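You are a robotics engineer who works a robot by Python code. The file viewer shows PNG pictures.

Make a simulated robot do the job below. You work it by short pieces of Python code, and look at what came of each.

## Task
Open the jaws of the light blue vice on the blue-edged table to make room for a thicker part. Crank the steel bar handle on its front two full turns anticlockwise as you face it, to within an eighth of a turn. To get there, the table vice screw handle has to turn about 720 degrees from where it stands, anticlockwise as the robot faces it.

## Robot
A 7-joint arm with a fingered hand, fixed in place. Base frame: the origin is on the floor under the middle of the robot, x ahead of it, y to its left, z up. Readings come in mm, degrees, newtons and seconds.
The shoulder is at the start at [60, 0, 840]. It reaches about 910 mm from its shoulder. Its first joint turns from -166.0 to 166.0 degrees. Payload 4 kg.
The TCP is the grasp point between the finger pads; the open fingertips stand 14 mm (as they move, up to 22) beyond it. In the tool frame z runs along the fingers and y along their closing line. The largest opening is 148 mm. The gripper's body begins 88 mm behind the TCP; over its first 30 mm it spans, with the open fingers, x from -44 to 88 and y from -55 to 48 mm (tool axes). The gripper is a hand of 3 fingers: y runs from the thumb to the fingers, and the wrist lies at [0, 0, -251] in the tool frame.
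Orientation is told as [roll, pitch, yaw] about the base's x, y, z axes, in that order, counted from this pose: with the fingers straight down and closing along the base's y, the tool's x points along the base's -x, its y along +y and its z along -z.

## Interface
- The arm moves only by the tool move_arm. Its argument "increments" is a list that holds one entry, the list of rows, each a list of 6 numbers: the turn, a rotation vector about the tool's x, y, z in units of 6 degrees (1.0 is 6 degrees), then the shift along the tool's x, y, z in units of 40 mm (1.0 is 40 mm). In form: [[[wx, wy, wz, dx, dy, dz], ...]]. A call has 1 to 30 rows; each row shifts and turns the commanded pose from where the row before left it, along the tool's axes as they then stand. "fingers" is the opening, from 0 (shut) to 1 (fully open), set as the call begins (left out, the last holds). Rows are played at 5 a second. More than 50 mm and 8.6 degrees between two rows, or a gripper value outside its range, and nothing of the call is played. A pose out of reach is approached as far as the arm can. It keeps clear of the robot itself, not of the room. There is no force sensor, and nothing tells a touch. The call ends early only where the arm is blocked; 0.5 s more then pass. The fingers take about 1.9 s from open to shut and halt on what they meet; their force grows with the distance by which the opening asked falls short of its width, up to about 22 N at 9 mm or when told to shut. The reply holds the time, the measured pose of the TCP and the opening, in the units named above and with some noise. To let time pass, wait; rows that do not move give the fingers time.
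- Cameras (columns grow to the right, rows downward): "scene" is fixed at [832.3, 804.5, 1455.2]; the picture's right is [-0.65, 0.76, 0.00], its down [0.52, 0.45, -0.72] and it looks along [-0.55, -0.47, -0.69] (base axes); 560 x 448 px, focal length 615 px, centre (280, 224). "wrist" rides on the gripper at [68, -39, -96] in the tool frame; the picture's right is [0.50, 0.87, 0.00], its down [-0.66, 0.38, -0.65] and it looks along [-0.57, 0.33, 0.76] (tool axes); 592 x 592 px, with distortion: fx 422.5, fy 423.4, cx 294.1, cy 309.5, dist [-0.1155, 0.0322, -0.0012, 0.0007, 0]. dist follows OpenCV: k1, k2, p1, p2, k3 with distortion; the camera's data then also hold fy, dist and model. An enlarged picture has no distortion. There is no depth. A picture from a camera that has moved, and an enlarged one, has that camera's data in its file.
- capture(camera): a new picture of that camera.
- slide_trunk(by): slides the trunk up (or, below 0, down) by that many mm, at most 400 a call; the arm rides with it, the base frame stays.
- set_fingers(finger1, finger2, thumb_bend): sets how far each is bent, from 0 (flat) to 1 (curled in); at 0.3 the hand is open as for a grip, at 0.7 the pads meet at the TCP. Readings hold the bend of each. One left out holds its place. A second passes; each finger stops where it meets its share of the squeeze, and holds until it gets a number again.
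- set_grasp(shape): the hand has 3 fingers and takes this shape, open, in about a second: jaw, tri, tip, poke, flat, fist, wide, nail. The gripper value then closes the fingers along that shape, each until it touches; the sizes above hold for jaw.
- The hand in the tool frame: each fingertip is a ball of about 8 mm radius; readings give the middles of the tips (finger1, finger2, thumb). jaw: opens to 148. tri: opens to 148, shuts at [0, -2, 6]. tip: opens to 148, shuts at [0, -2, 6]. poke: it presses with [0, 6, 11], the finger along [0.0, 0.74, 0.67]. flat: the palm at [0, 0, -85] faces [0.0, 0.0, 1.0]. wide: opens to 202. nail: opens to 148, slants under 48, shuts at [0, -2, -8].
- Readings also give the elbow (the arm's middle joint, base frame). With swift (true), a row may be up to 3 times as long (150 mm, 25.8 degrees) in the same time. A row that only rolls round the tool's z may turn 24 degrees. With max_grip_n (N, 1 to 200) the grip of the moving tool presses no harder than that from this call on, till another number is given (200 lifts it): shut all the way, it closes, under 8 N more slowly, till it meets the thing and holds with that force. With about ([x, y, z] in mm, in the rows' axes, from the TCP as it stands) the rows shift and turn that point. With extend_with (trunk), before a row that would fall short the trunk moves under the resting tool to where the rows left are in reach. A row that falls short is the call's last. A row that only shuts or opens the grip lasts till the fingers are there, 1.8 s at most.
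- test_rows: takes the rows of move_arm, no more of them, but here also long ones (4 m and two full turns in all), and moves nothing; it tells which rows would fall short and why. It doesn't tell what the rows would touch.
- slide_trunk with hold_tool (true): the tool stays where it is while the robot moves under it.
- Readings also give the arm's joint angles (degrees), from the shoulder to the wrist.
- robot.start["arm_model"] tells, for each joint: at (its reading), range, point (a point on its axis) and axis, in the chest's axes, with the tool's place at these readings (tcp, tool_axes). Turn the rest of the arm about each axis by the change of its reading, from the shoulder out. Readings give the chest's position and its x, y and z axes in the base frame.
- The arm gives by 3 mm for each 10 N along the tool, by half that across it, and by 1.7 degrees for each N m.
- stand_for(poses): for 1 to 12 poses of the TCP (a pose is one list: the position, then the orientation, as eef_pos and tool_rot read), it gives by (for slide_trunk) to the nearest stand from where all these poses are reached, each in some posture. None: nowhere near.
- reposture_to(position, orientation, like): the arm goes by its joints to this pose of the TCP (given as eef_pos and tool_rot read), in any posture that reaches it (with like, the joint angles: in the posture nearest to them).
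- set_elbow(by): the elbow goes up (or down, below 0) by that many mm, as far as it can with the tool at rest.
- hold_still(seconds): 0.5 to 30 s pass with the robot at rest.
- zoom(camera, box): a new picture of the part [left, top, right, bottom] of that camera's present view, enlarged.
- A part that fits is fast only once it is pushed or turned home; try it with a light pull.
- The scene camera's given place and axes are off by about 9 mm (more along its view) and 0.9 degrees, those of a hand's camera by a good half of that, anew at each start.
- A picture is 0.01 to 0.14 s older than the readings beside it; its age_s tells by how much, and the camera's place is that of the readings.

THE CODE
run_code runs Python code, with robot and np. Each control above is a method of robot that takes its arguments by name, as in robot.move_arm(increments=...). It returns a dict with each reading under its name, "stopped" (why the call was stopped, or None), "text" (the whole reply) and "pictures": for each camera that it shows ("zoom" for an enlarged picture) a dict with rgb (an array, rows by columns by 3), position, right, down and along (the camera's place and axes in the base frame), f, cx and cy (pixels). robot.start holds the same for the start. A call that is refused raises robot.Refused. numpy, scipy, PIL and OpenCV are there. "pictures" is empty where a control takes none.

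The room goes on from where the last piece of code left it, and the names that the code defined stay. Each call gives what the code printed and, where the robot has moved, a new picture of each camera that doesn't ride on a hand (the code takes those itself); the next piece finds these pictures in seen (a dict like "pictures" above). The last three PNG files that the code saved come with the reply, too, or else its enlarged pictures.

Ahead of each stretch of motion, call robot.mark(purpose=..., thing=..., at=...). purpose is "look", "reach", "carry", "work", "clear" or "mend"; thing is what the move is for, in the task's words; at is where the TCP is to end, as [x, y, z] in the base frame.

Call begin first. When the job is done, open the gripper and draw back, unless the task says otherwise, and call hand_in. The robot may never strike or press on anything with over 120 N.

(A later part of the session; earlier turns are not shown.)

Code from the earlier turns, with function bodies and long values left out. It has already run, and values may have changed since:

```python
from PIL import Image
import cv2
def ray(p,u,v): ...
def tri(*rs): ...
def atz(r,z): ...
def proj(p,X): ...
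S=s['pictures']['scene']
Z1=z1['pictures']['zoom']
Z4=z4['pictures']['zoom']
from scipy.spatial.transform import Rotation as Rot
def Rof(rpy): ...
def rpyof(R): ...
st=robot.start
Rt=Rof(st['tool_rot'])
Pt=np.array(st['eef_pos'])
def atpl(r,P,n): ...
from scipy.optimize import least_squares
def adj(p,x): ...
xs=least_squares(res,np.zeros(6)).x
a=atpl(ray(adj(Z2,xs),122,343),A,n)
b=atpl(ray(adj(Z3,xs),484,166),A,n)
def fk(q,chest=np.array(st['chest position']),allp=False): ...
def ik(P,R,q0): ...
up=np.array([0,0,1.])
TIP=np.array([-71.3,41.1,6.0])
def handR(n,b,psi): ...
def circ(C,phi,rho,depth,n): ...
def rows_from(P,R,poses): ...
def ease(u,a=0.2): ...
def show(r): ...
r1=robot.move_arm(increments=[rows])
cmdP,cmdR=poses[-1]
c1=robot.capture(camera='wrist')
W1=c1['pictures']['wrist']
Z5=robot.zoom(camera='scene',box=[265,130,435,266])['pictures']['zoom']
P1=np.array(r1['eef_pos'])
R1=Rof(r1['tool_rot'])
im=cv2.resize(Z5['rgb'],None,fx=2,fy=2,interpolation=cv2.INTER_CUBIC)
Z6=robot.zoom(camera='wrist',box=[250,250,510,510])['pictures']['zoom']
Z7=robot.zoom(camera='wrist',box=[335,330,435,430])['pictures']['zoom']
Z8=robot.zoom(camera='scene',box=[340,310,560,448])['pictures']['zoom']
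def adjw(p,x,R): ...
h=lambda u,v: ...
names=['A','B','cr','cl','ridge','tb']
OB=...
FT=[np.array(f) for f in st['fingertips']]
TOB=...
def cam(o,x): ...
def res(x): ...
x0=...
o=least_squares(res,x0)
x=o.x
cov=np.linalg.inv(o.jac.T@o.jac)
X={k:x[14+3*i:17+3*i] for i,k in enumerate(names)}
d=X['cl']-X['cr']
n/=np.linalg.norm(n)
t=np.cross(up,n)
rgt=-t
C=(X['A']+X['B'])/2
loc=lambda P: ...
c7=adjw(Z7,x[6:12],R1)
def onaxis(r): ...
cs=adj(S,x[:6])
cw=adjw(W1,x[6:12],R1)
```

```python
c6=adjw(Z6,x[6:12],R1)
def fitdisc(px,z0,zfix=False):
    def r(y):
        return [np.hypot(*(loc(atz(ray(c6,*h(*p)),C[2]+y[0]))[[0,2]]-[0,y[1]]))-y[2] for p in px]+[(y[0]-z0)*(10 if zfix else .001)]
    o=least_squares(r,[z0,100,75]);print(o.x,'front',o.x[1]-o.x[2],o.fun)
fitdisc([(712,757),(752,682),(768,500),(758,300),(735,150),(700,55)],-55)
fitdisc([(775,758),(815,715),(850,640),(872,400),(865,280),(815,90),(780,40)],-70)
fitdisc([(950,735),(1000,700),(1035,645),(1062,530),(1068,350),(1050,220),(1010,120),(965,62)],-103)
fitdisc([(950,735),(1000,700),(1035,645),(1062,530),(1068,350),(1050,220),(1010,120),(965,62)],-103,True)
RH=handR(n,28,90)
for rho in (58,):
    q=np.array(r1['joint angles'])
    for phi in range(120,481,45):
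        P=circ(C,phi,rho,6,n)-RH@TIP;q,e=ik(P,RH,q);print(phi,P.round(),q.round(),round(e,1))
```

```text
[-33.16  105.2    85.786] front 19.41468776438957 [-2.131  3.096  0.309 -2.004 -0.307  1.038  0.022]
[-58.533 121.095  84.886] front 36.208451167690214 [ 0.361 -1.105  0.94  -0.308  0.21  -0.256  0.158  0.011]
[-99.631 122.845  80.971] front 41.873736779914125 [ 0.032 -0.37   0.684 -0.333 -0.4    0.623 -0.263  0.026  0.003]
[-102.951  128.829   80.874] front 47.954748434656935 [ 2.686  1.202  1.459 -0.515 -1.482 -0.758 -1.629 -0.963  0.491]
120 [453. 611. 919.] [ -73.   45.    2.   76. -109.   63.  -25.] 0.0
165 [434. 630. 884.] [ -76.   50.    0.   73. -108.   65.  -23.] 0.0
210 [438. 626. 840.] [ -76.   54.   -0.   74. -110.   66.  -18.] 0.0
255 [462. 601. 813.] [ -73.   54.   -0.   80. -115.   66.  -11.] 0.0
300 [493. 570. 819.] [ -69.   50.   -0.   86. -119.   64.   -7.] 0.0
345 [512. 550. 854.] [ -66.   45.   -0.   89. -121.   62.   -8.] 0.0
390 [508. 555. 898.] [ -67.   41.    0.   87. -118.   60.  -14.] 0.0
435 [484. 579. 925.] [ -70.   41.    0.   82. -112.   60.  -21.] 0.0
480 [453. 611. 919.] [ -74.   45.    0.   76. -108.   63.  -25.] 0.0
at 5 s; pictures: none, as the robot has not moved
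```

```python
RHO=62.
def tipat(phi,depth,rho=RHO): return circ(C,phi,rho,depth,n)+5*rgt
p0=cmdP+cmdR@TIP;p3=tipat(122,8)
p1=p0+(p3-70*n-p0)*.5;p2=p3-70*n
rv=Rot.from_matrix(RH@cmdR.T).as_rotvec()
N=11;poses=[]
for i in range(1,N+1):
    u=ease(i/N,.3);p=(1-u)**3*p0+3*u*(1-u)**2*p1+3*u*u*(1-u)*p2+u**3*p3
    R=Rot.from_rotvec(rv*min(1,u*1.5)).as_matrix()@cmdR
    poses.append((p-R@TIP,R));print(loc(p))
rows=rows_from(cmdP,cmdR,poses)
robot.mark(purpose='reach',thing='steel bar handle of the light blue vice',at=[float(v) for v in poses[-1][0]])
r2=robot.move_arm(increments=[rows]);show(r2)
cmdP,cmdR=poses[-1]
def look(r,tag=''):
    P=np.array(r['eef_pos']);R=Rof(r['tool_rot'])
    print('cmd err',P-cmdP,np.degrees(Rot.from_matrix(R@cmdR.T).as_rotvec()),'tips',[loc(P+R@np.array(f)) for f in r['fingertips']])
    Wn=robot.capture(camera='wrist')['pictures']['wrist']
    Zn=robot.zoom(camera='scene',box=[320,268,545,448])['pictures']['zoom']
    Image.fromarray(np.rot90(Wn['rgb'],-1)).resize((888,888),Image.LANCZOS).save('w.png')
    Image.fromarray(cv2.resize(Zn['rgb'],None,fx=2,fy=2,interpolation=cv2.INTER_CUBIC)).save('zs.png')
    return Wn,Zn,P,R
L2=look(r2)
```

```text
[  26.383   74.151 -127.417]
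[  21.448   72.188 -121.431]
[  13.341   68.964 -111.299]
[  3.242  64.947 -97.517]
[ -6.138  61.216 -82.428]
[-14.288  57.975 -65.742]
[-20.841  55.369 -46.98 ]
[-25.381  53.563 -25.977]
[-27.349  52.78   -7.872]
[-27.823  52.592   3.91 ]
[-27.855  52.579   8.   ]
{'stopped': None, 'time_s': 7.6, 'eef_pos': [454.7, 611.4, 919.1], 'tool_rot': [-90.0, -30.1, 106.5], 'fingertips': [[71.3, 41.2, 6.3], [-71.3, 41.1, 5.9], [-0.1, -82.1, 6.6]], 'joint angles': [-68.3, 45.9, 9.6, 75.2, -112.8, 66.6, -26.4], 'bend': [0.3, 0.3, 0.3]}
cmd err [-0.086  0.083 -2.315] [ 0.095  0.028 -0.309] tips [array([ 80.978, -21.195, -49.845]), array([-27.784,  50.407,   8.285]), array([ 81.177, 121.286, -49.611])]
at 8 s; pictures: scene, w.png, zs.png
```

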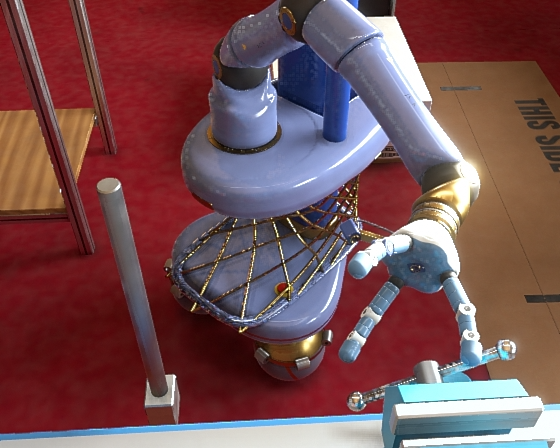

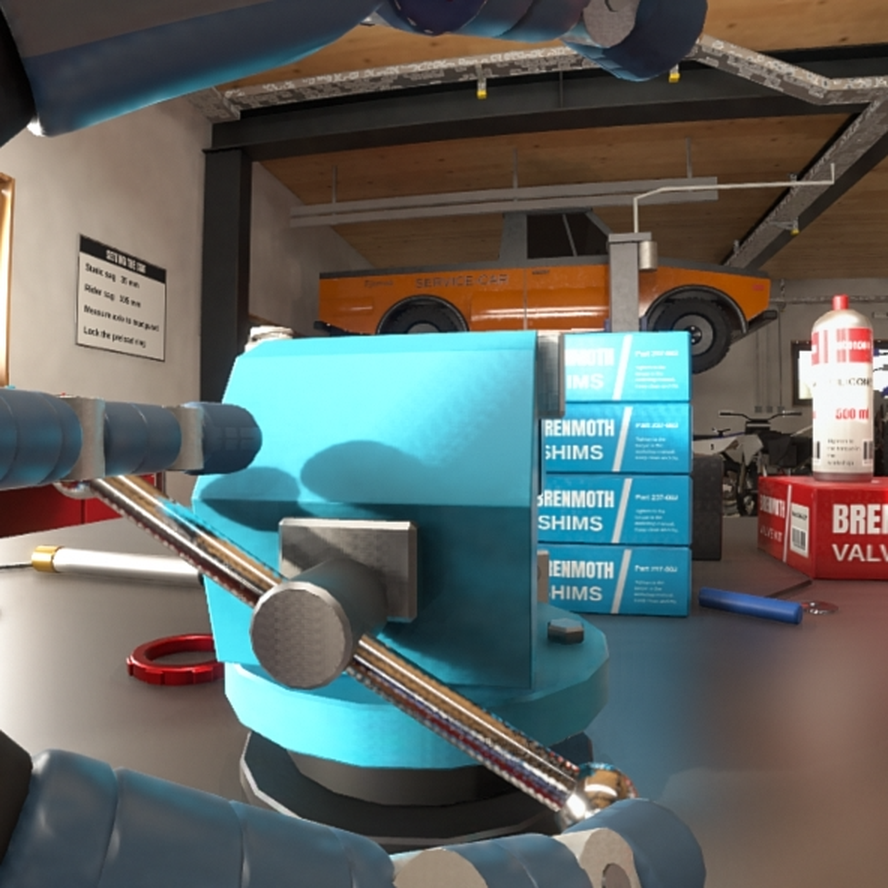

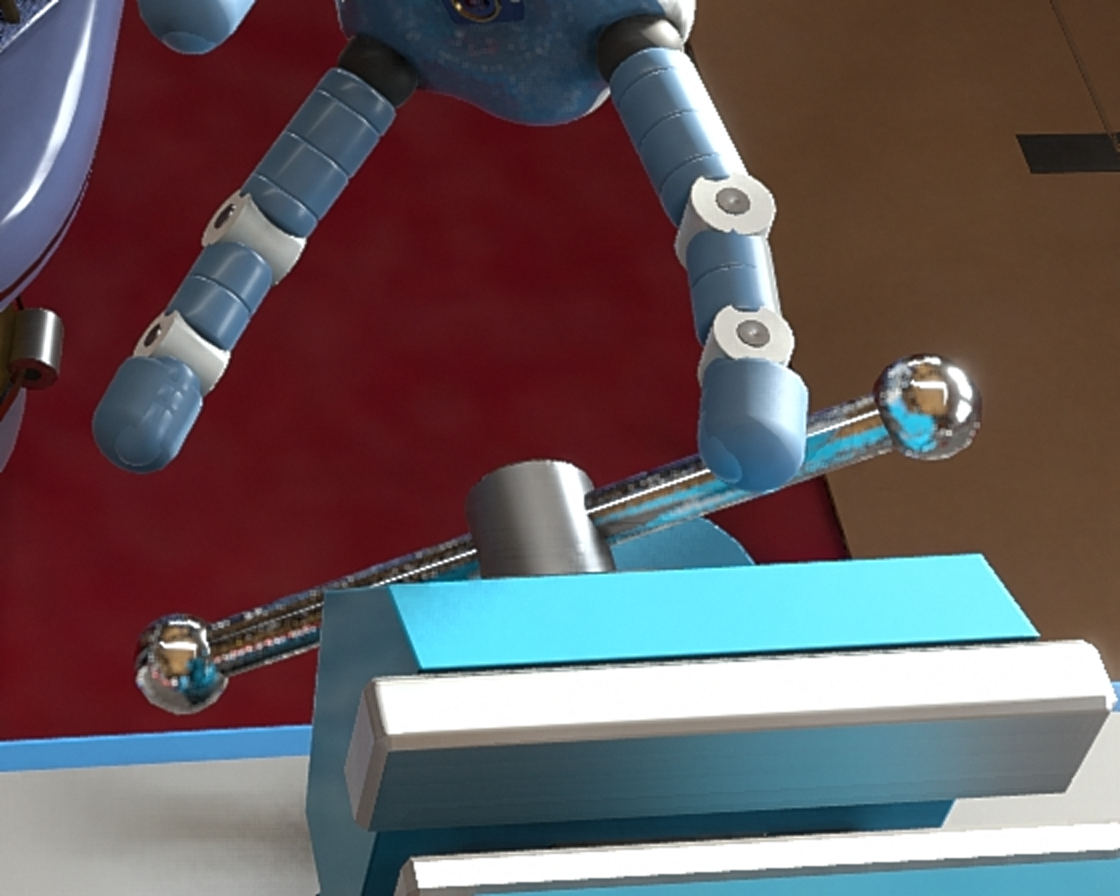

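```python
def overlay(L,phi=150.2,adv=0.):
    Wn,Zn,P,R=L;Cc=C-adv*n
    pts=[(circ(Cc,phi,86.8,0,n),10.5),(circ(Cc,phi+180,86.8,0,n),10.5),(Cc-12.3*n,11)]+[(X[k]-adv*n,1) for k in('cr','cl','ridge','tb')]+[(P+R@TIP,8)]
    for nm,p,c in(('w.png',Wn,adjw(Wn,x[6:12],R)),('zs.png',Zn,adj(Zn,x[:6]))):
        im=cv2.resize(p['rgb'],None,fx=2,fy=2,interpolation=cv2.INTER_CUBIC)
        for Y,rad in pts:
            u=(proj(c,Y)+.5)*2-.5
            cv2.circle(im,(int(round(u[0])),int(round(u[1]))),max(2,int(2*rad*c['f']/((Y-c['position'])@c['along']))),(0,255,0) if rad>1 else (255,0,0),1)
        Image.fromarray(np.rot90(im,-1) if nm=='w.png' else im).save(nm)
overlay(L2)
```

```text
at 8 s; pictures: w.png, zs.png
```

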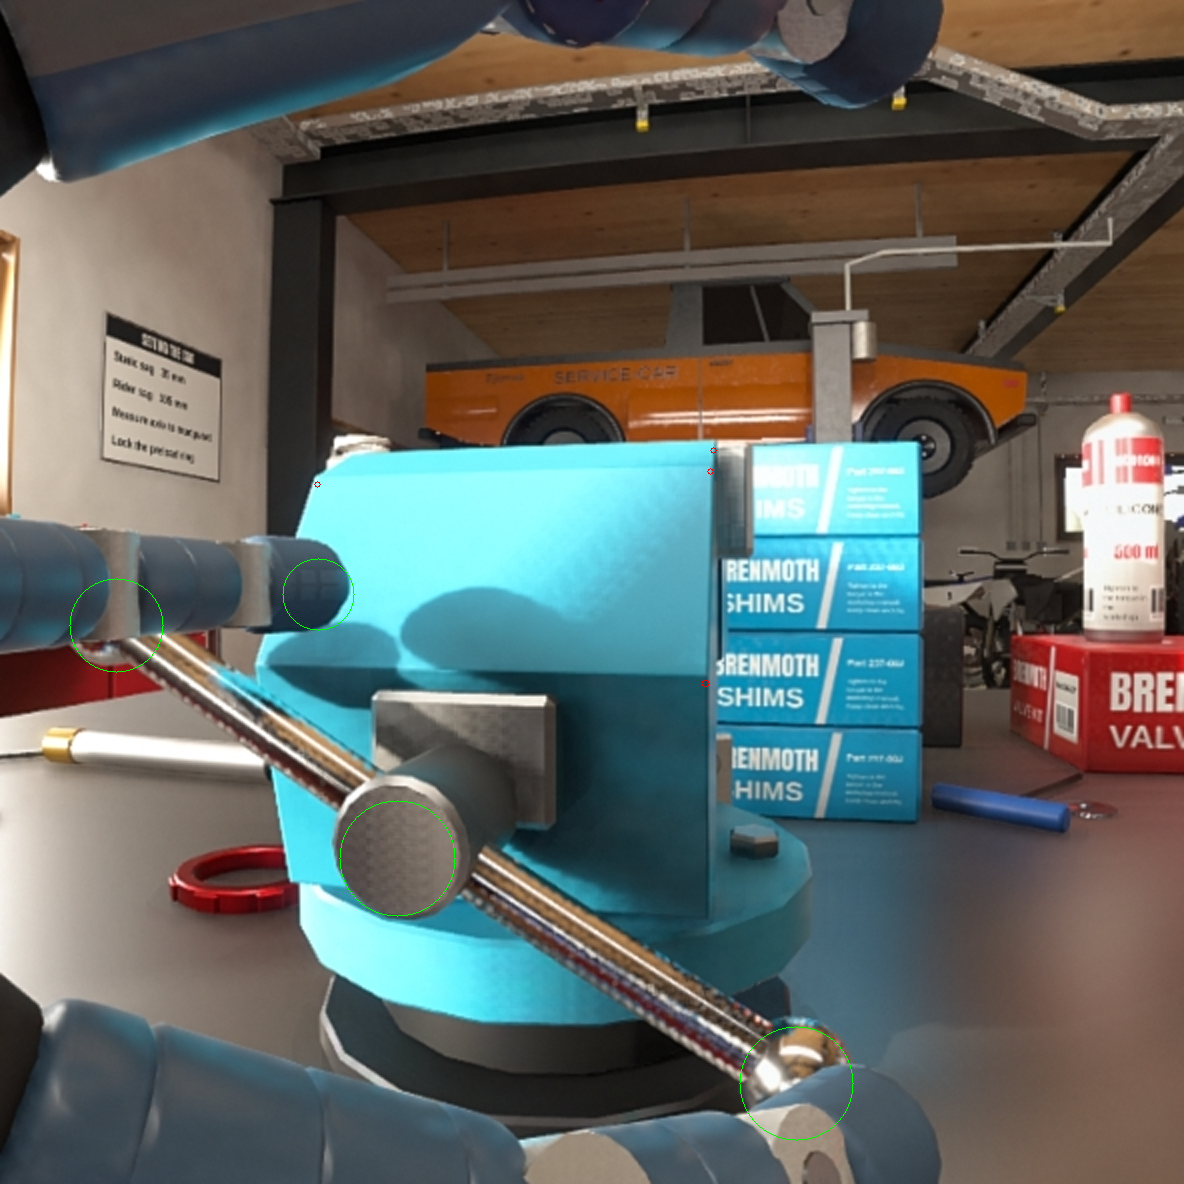

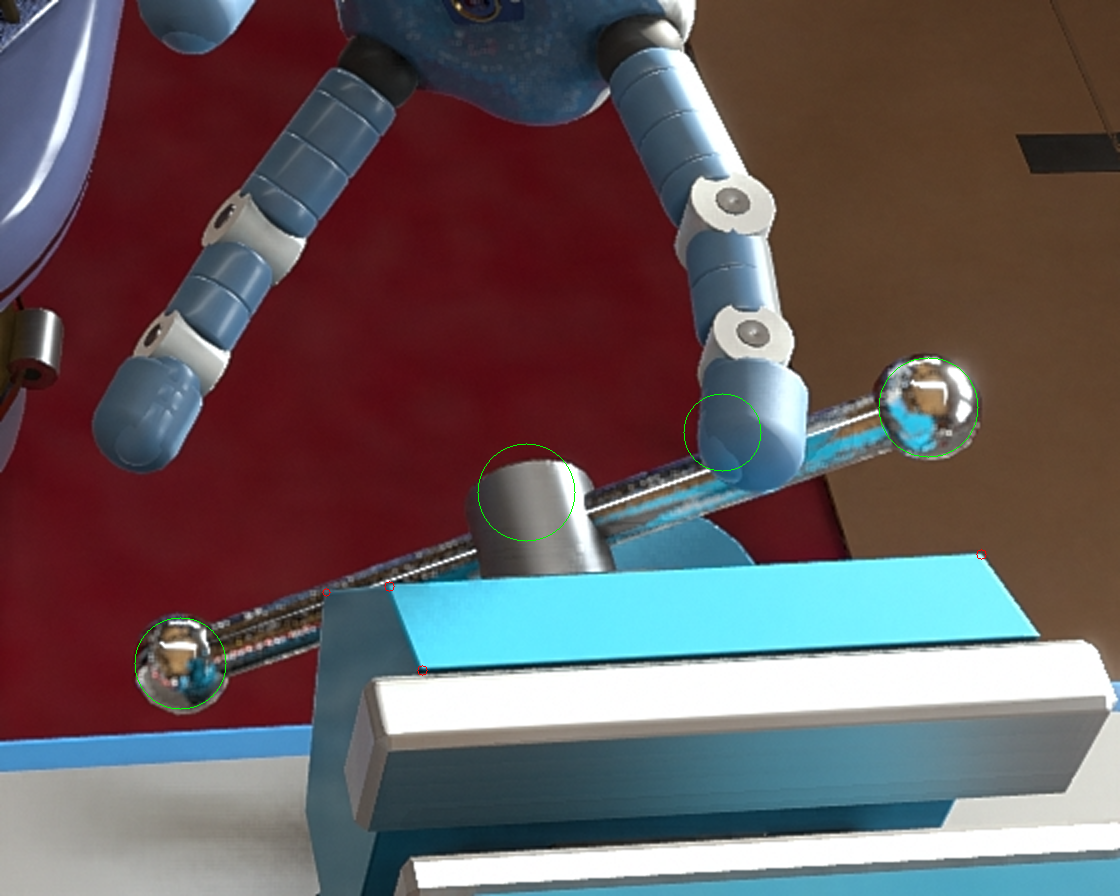

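```python
def crank(ph0,ph1,d0,d1,step=13.,ramp=3):
    N=int(np.ceil((ph1-ph0)/step))+ramp
    us=[ease(i/N,ramp/N) for i in range(1,N+1)]
    return [(tipat(ph0+(ph1-ph0)*u,d0+(d1-d0)*u)+up*1.5*min(1,(ph0-122+(ph1-ph0)*u)/60)-RH@TIP,RH) for u in us]
poses=crank(122,315,8,6)
rows=rows_from(cmdP,cmdR,poses)
robot.mark(purpose='work',thing='steel bar handle of the light blue vice',at=[float(v) for v in poses[-1][0]])
r3=robot.move_arm(increments=[rows]);show(r3)
cmdP,cmdR=poses[-1]
L3=look(r3);overlay(L3,330,2)
```

```text
{'stopped': None, 'time_s': 11.7, 'eef_pos': [508.2, 555.6, 823.6], 'tool_rot': [-90.0, -30.0, 106.7], 'fingertips': [[71.3, 41.2, 6.3], [-71.3, 41.1, 5.9], [-0.1, -82.1, 6.6]], 'joint angles': [-64.1, 49.4, 3.9, 87.6, -123.0, 65.9, -6.9], 'bend': [0.3, 0.3, 0.3]}
cmd err [ 0.782  0.105 -2.895] [-0.001 -0.    -0.109] tips [array([ 158.428, -116.624,  -51.135]), array([ 49.354, -45.237,   6.673]), array([158.407,  25.857, -50.784])]
at 12 s; pictures: scene, w.png, zs.png
```

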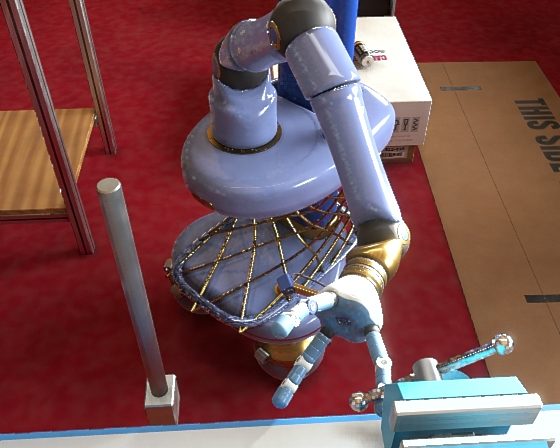

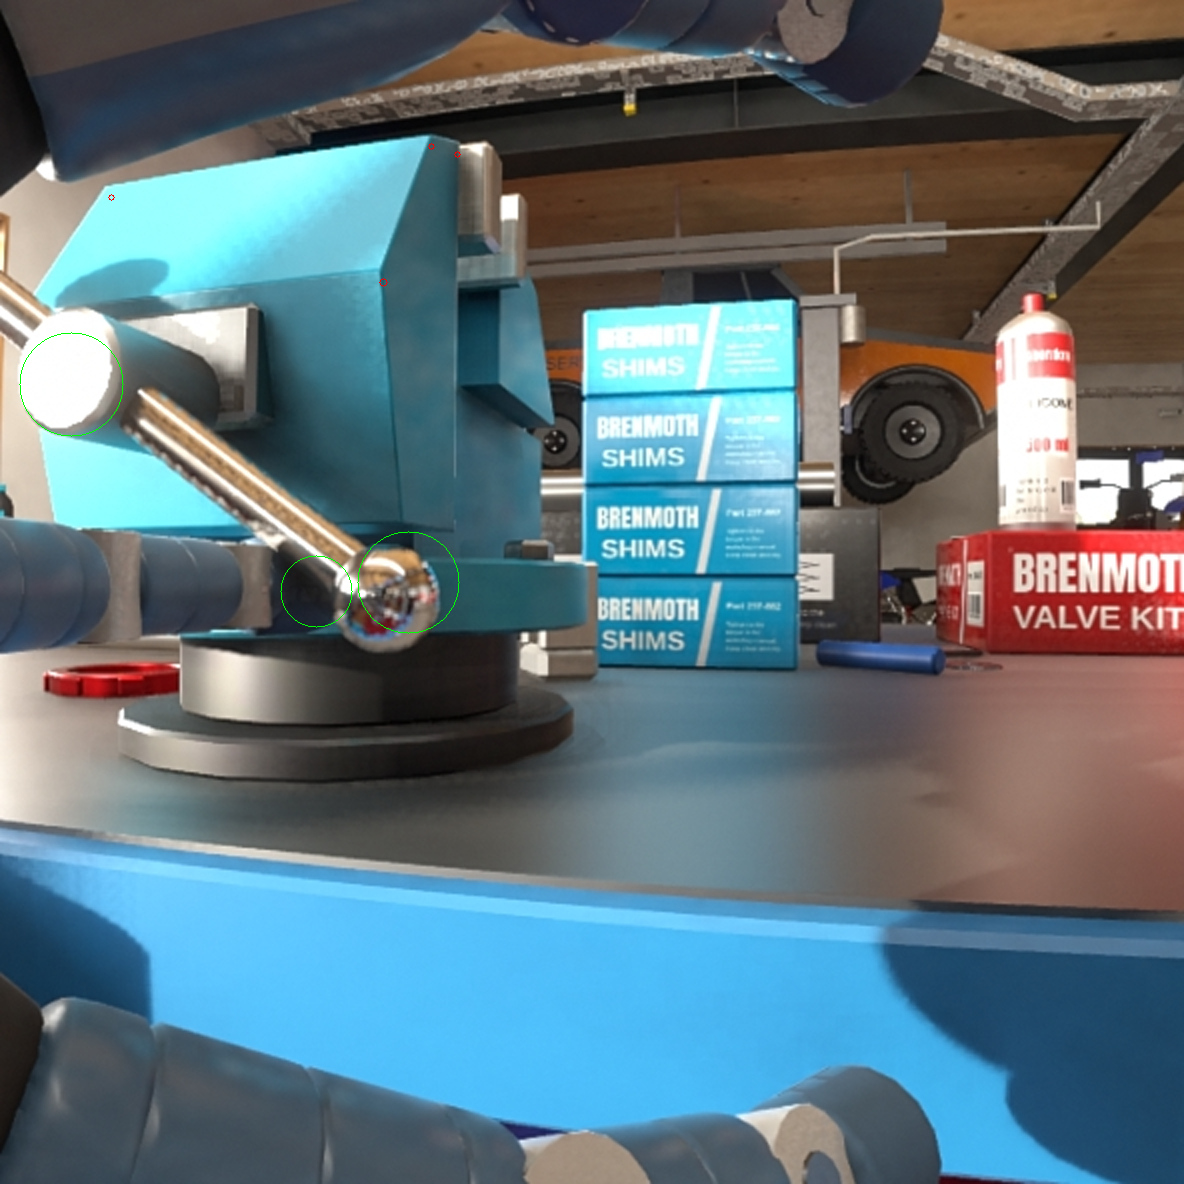

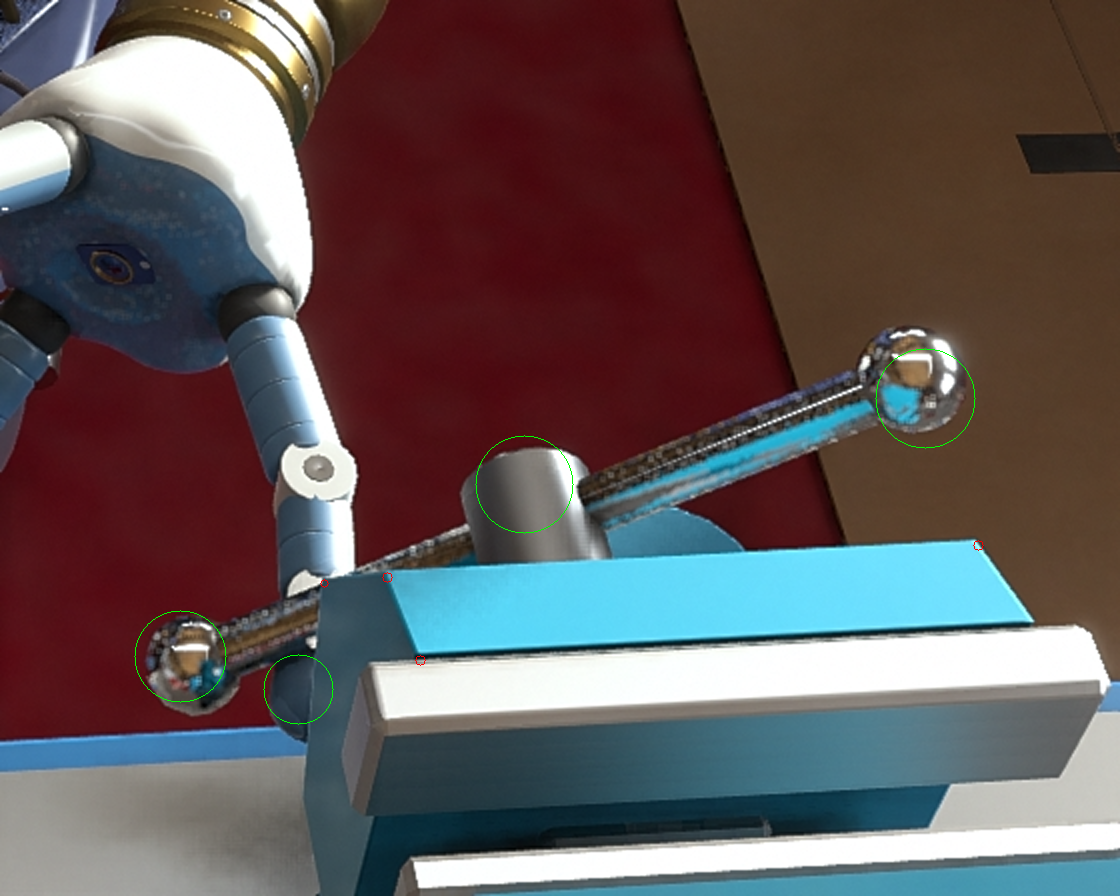

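```python
def adv_of(Zn):
    c=adj(Zn,x[:6])
    return lambda k,uv: -loc(atz(ray(c,*h(*uv)),X[k][2]))[2]+loc(X[k])[2]
f3=adv_of(L3[1]);f2=adv_of(L2[1])
print('advance',f3('cl',(976,541))-f2('cl',(981,554)),f3('tb',(417,654))-f2('tb',(422,669)))
def barphi(Zn,uv1,uv2,adv):
    c=adj(Zn,x[:6]);a_,b_=[loc(atpl(ray(c,*h(*uv)),C-adv*n,n)) for uv in (uv1,uv2)]
    return np.degrees(np.arctan2((b_-a_)[1],(b_-a_)[0])),(a_+b_)/2
print(barphi(L2[1],(182,664),(928,406),0),barphi(L3[1],(192,666),(913,379),3))
PH1=857
N=30;us=[ease(i/N,3/N) for i in range(1,N+1)]
poses=[]
for u in us:
    ph=315+(PH1-315)*u;dep=8-6.1*(ph+13-150)/360+1.0*(1-u)
    poses.append((tipat(ph,dep)+up*2-RH@TIP,RH))
rows=rows_from(cmdP,cmdR,poses)
robot.mark(purpose='work',thing='steel bar handle of the light blue vice',at=[float(v) for v in poses[-1][0]])
r4=robot.move_arm(increments=[rows]);show(r4)
cmdP,cmdR=poses[-1]
L4=look(r4);overlay(L4,150.2,12.2)
```

```text
advance 2.7960979008326703 3.0019237894911157
(np.float64(149.94435957803125), array([-0.119, -0.057,  0.   ])) (np.float64(145.40009235333991), array([ 0.061, -0.378, -3.   ]))
{'stopped': None, 'time_s': 18.2, 'eef_pos': [438.4, 611.8, 911.0], 'tool_rot': [-90.1, -30.2, 106.7], 'fingertips': [[71.3, 41.2, 6.3], [-71.8, 41.2, 4.6], [-0.1, -82.1, 6.6]], 'joint angles': [-71.8, 45.5, 6.2, 77.2, -110.9, 67.1, -24.2], 'bend': [0.3, 0.29, 0.3]}
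cmd err [ 1.071  0.22  -2.12 ] [ 0.216 -0.025 -0.159] tips [array([ 69.184, -29.357, -60.871]), array([-40.709,  42.622,  -4.099]), array([ 69.5  , 113.124, -60.944])]
at 18 s; pictures: scene, w.png, zs.png
```

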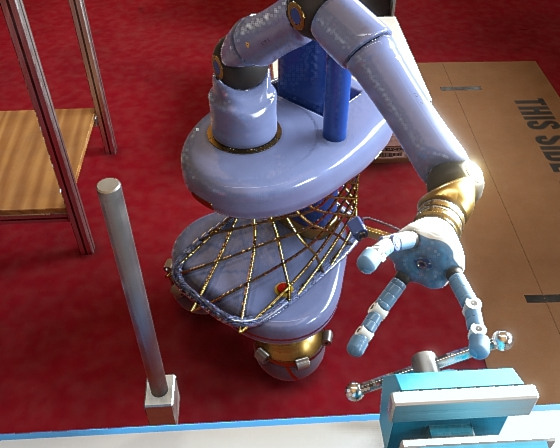

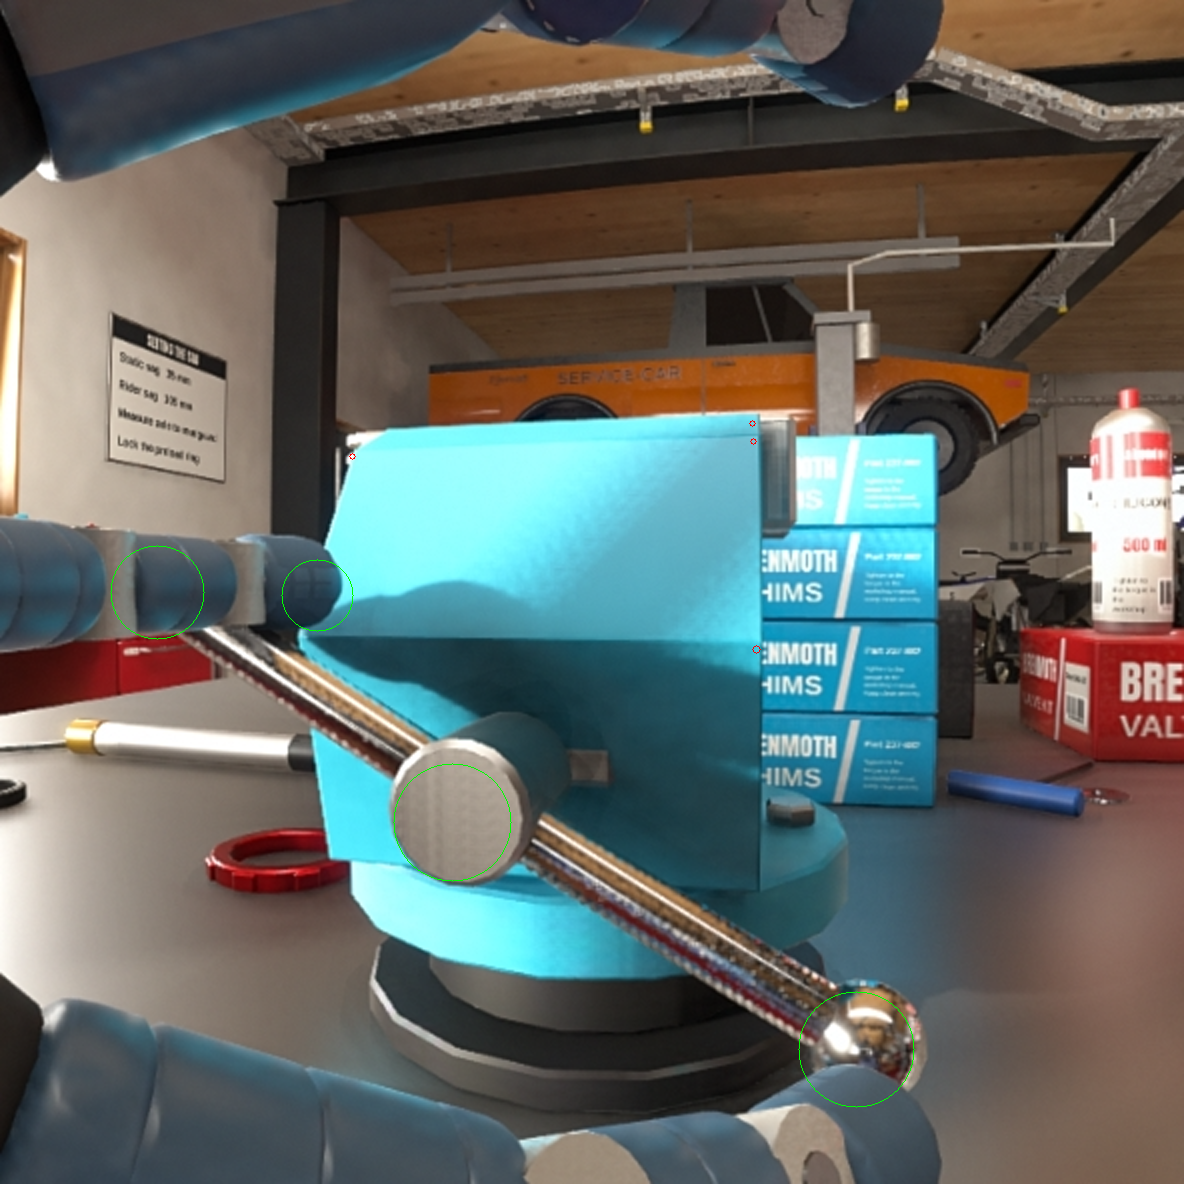

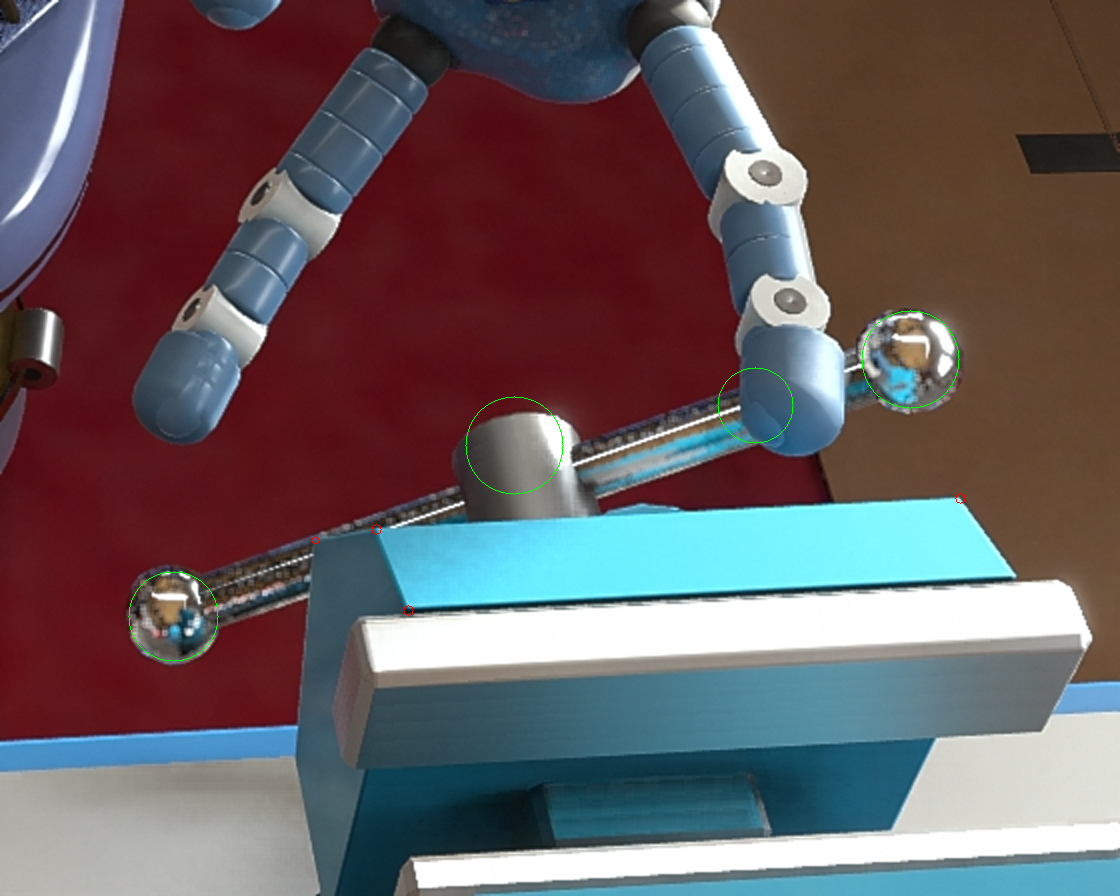

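```python
p0=cmdP.copy();off=np.sin(np.radians(60))*up+np.cos(np.radians(60))*rgt
p1=p0+off*18-6*n;p2=p0+off*22-60*n;p3=p0+off*35-140*n
N=10;poses=[]
for i in range(1,N+1):
    u=ease(i/N,.3);poses.append(((1-u)**3*p0+3*u*(1-u)**2*p1+3*u*u*(1-u)*p2+u**3*p3,RH))
rows=rows_from(cmdP,cmdR,poses)
robot.mark(purpose='clear',thing='steel bar handle of the light blue vice',at=[float(v) for v in p3])
r5=robot.move_arm(increments=[rows],fingers=1.0);show(r5)
cmdP,cmdR=poses[-1]
L5=look(r5);overlay(L5,150.2,12.2)
```

```text
{'stopped': None, 'time_s': 20.6, 'eef_pos': [351.6, 502.0, 942.2], 'tool_rot': [-90.1, -30.0, 106.9], 'fingertips': [[71.3, 41.2, 6.3], [-70.4, 41.0, 4.7], [-0.1, -82.1, 6.6]], 'joint angles': [-76.1, 24.4, 8.6, 109.0, -108.5, 76.0, -15.2], 'bend': [0.3, 0.3, 0.3]}
cmd err [ 1.262  1.5   -1.231] [ 0.024 -0.083  0.041] tips [array([  86.178,    1.986, -199.813]), array([ -22.927,   73.007, -143.834]), array([  86.055,  144.467, -199.652])]
at 21 s; pictures: scene, w.png, zs.png
```

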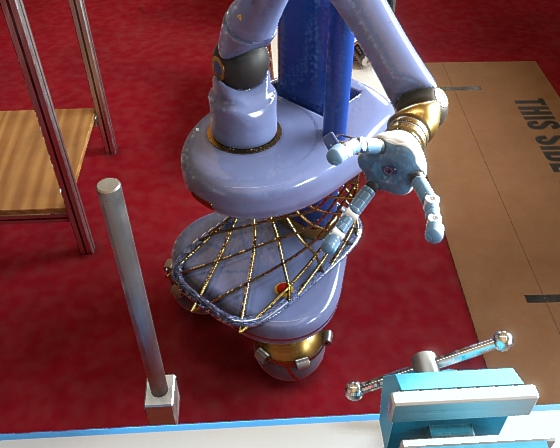

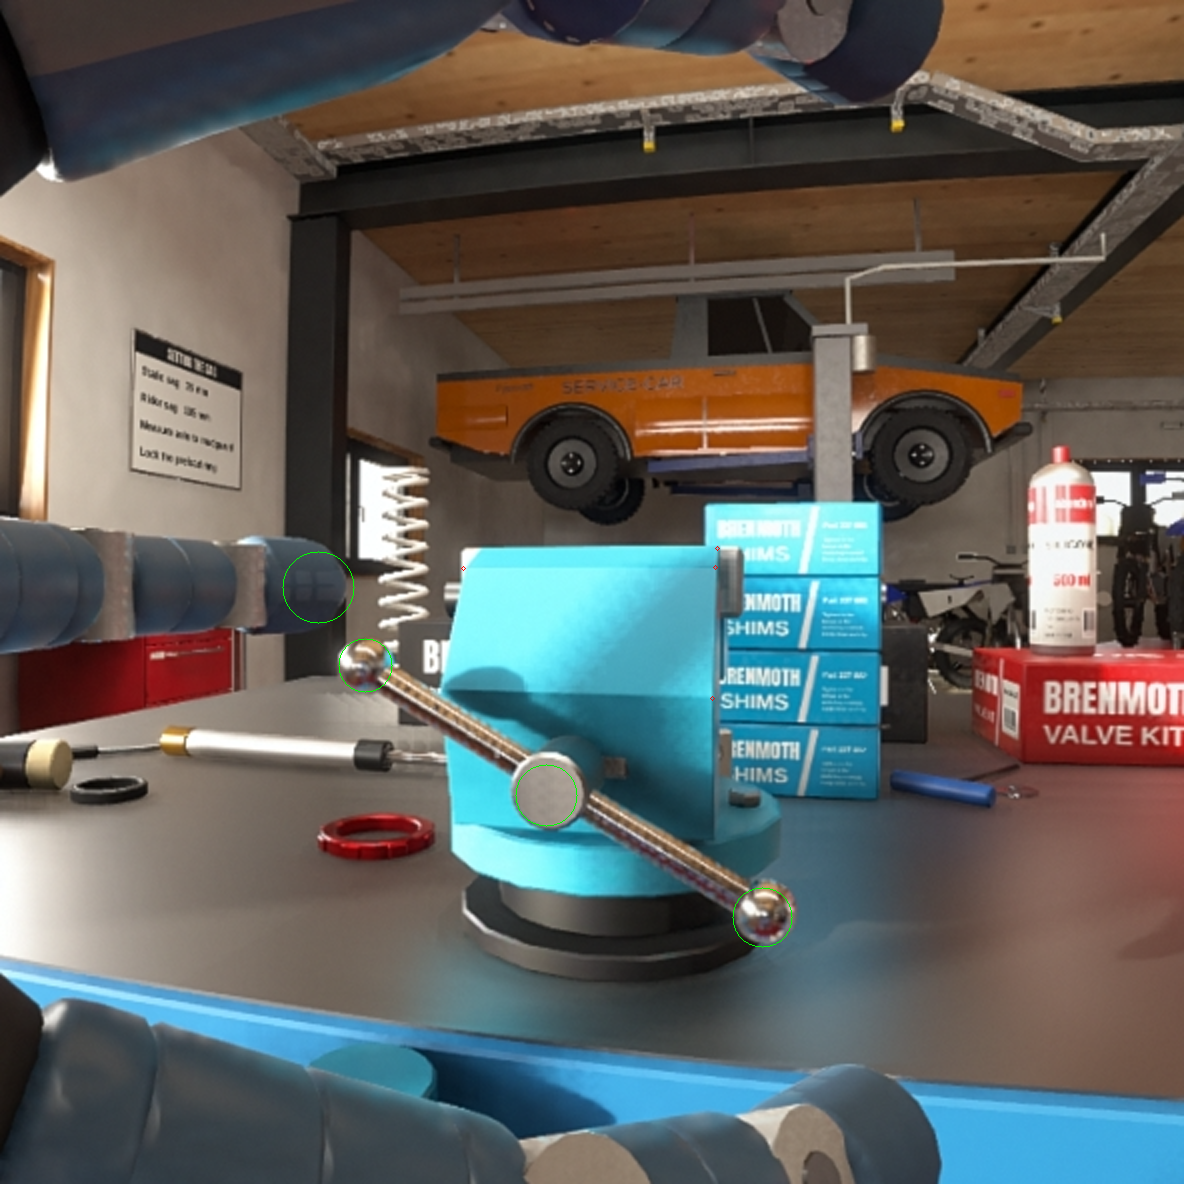

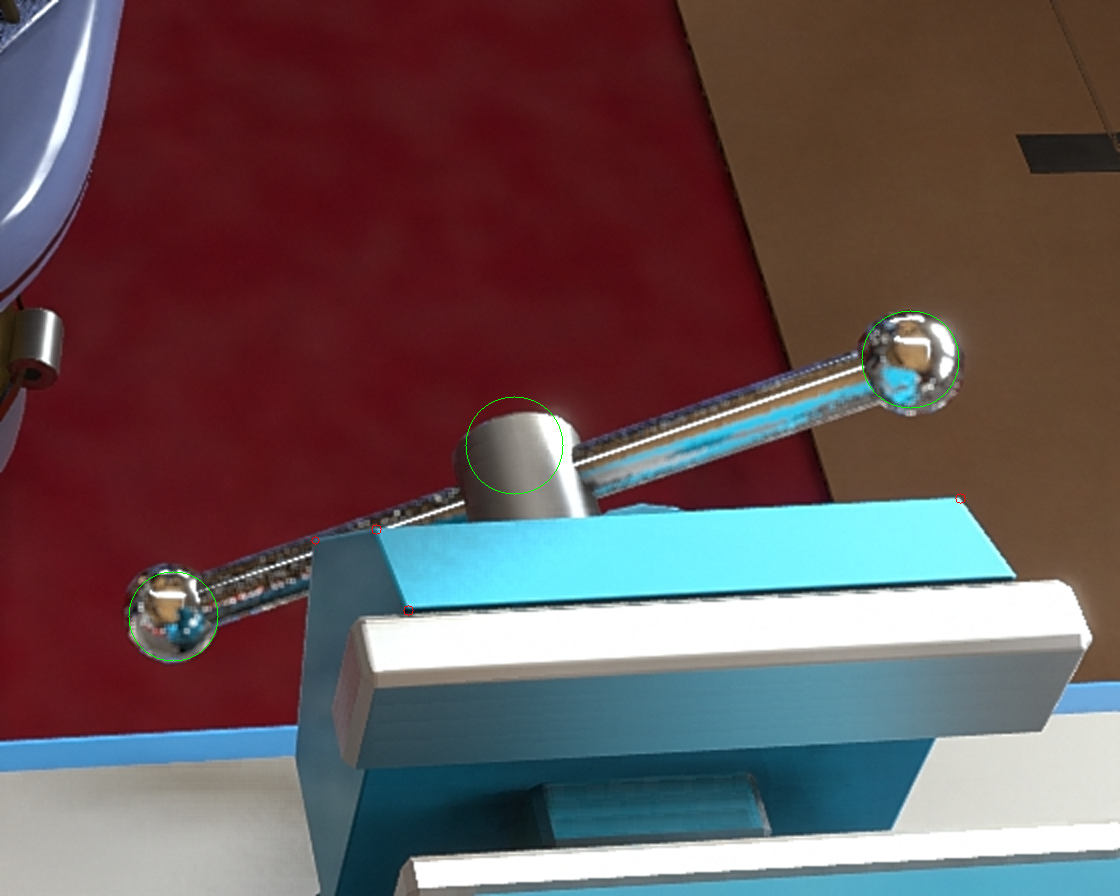

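```python
f5=adv_of(L5[1]);adv=f5('cl',(959,498))-f2('cl',(981,554))
print('jaw travel',adv,'bar',barphi(L5[1],(172,613),(911,362),adv))
cw=adjw(L5[0],x[6:12],L5[3])
unrot=lambda u,v:h(v,1183-u)
p,e=tri(ray(cw,*unrot(372,1068)),ray(adj(L2[1],x[:6]),*h(672,575)));print('pad',loc(p),e)
pad=p;dm=1e9
for ph in range(0,360,5):
    P=tipat(ph,8)-RH@TIP
    for k in np.linspace(0,1,6):
        dm=min(dm,np.linalg.norm(P+RH@(np.array([71,41,6])*k+np.array([30,17,-85])*(1-k))-pad))
print('nearest lower finger to pad centre',dm)
```

```text
jaw travel 12.193088357241955 bar (np.float64(151.03356704875262), array([ -0.158,  -0.029, -12.193]))
pad [-59.138 -96.653 -47.508] [1.3268135591749088, 1.3268135591751147]
nearest lower finger to pad centre 93.04110868851103
at 21 s; pictures: none, as the robot has not moved
```

Request:
hand_in()

```text
Handed in.
```

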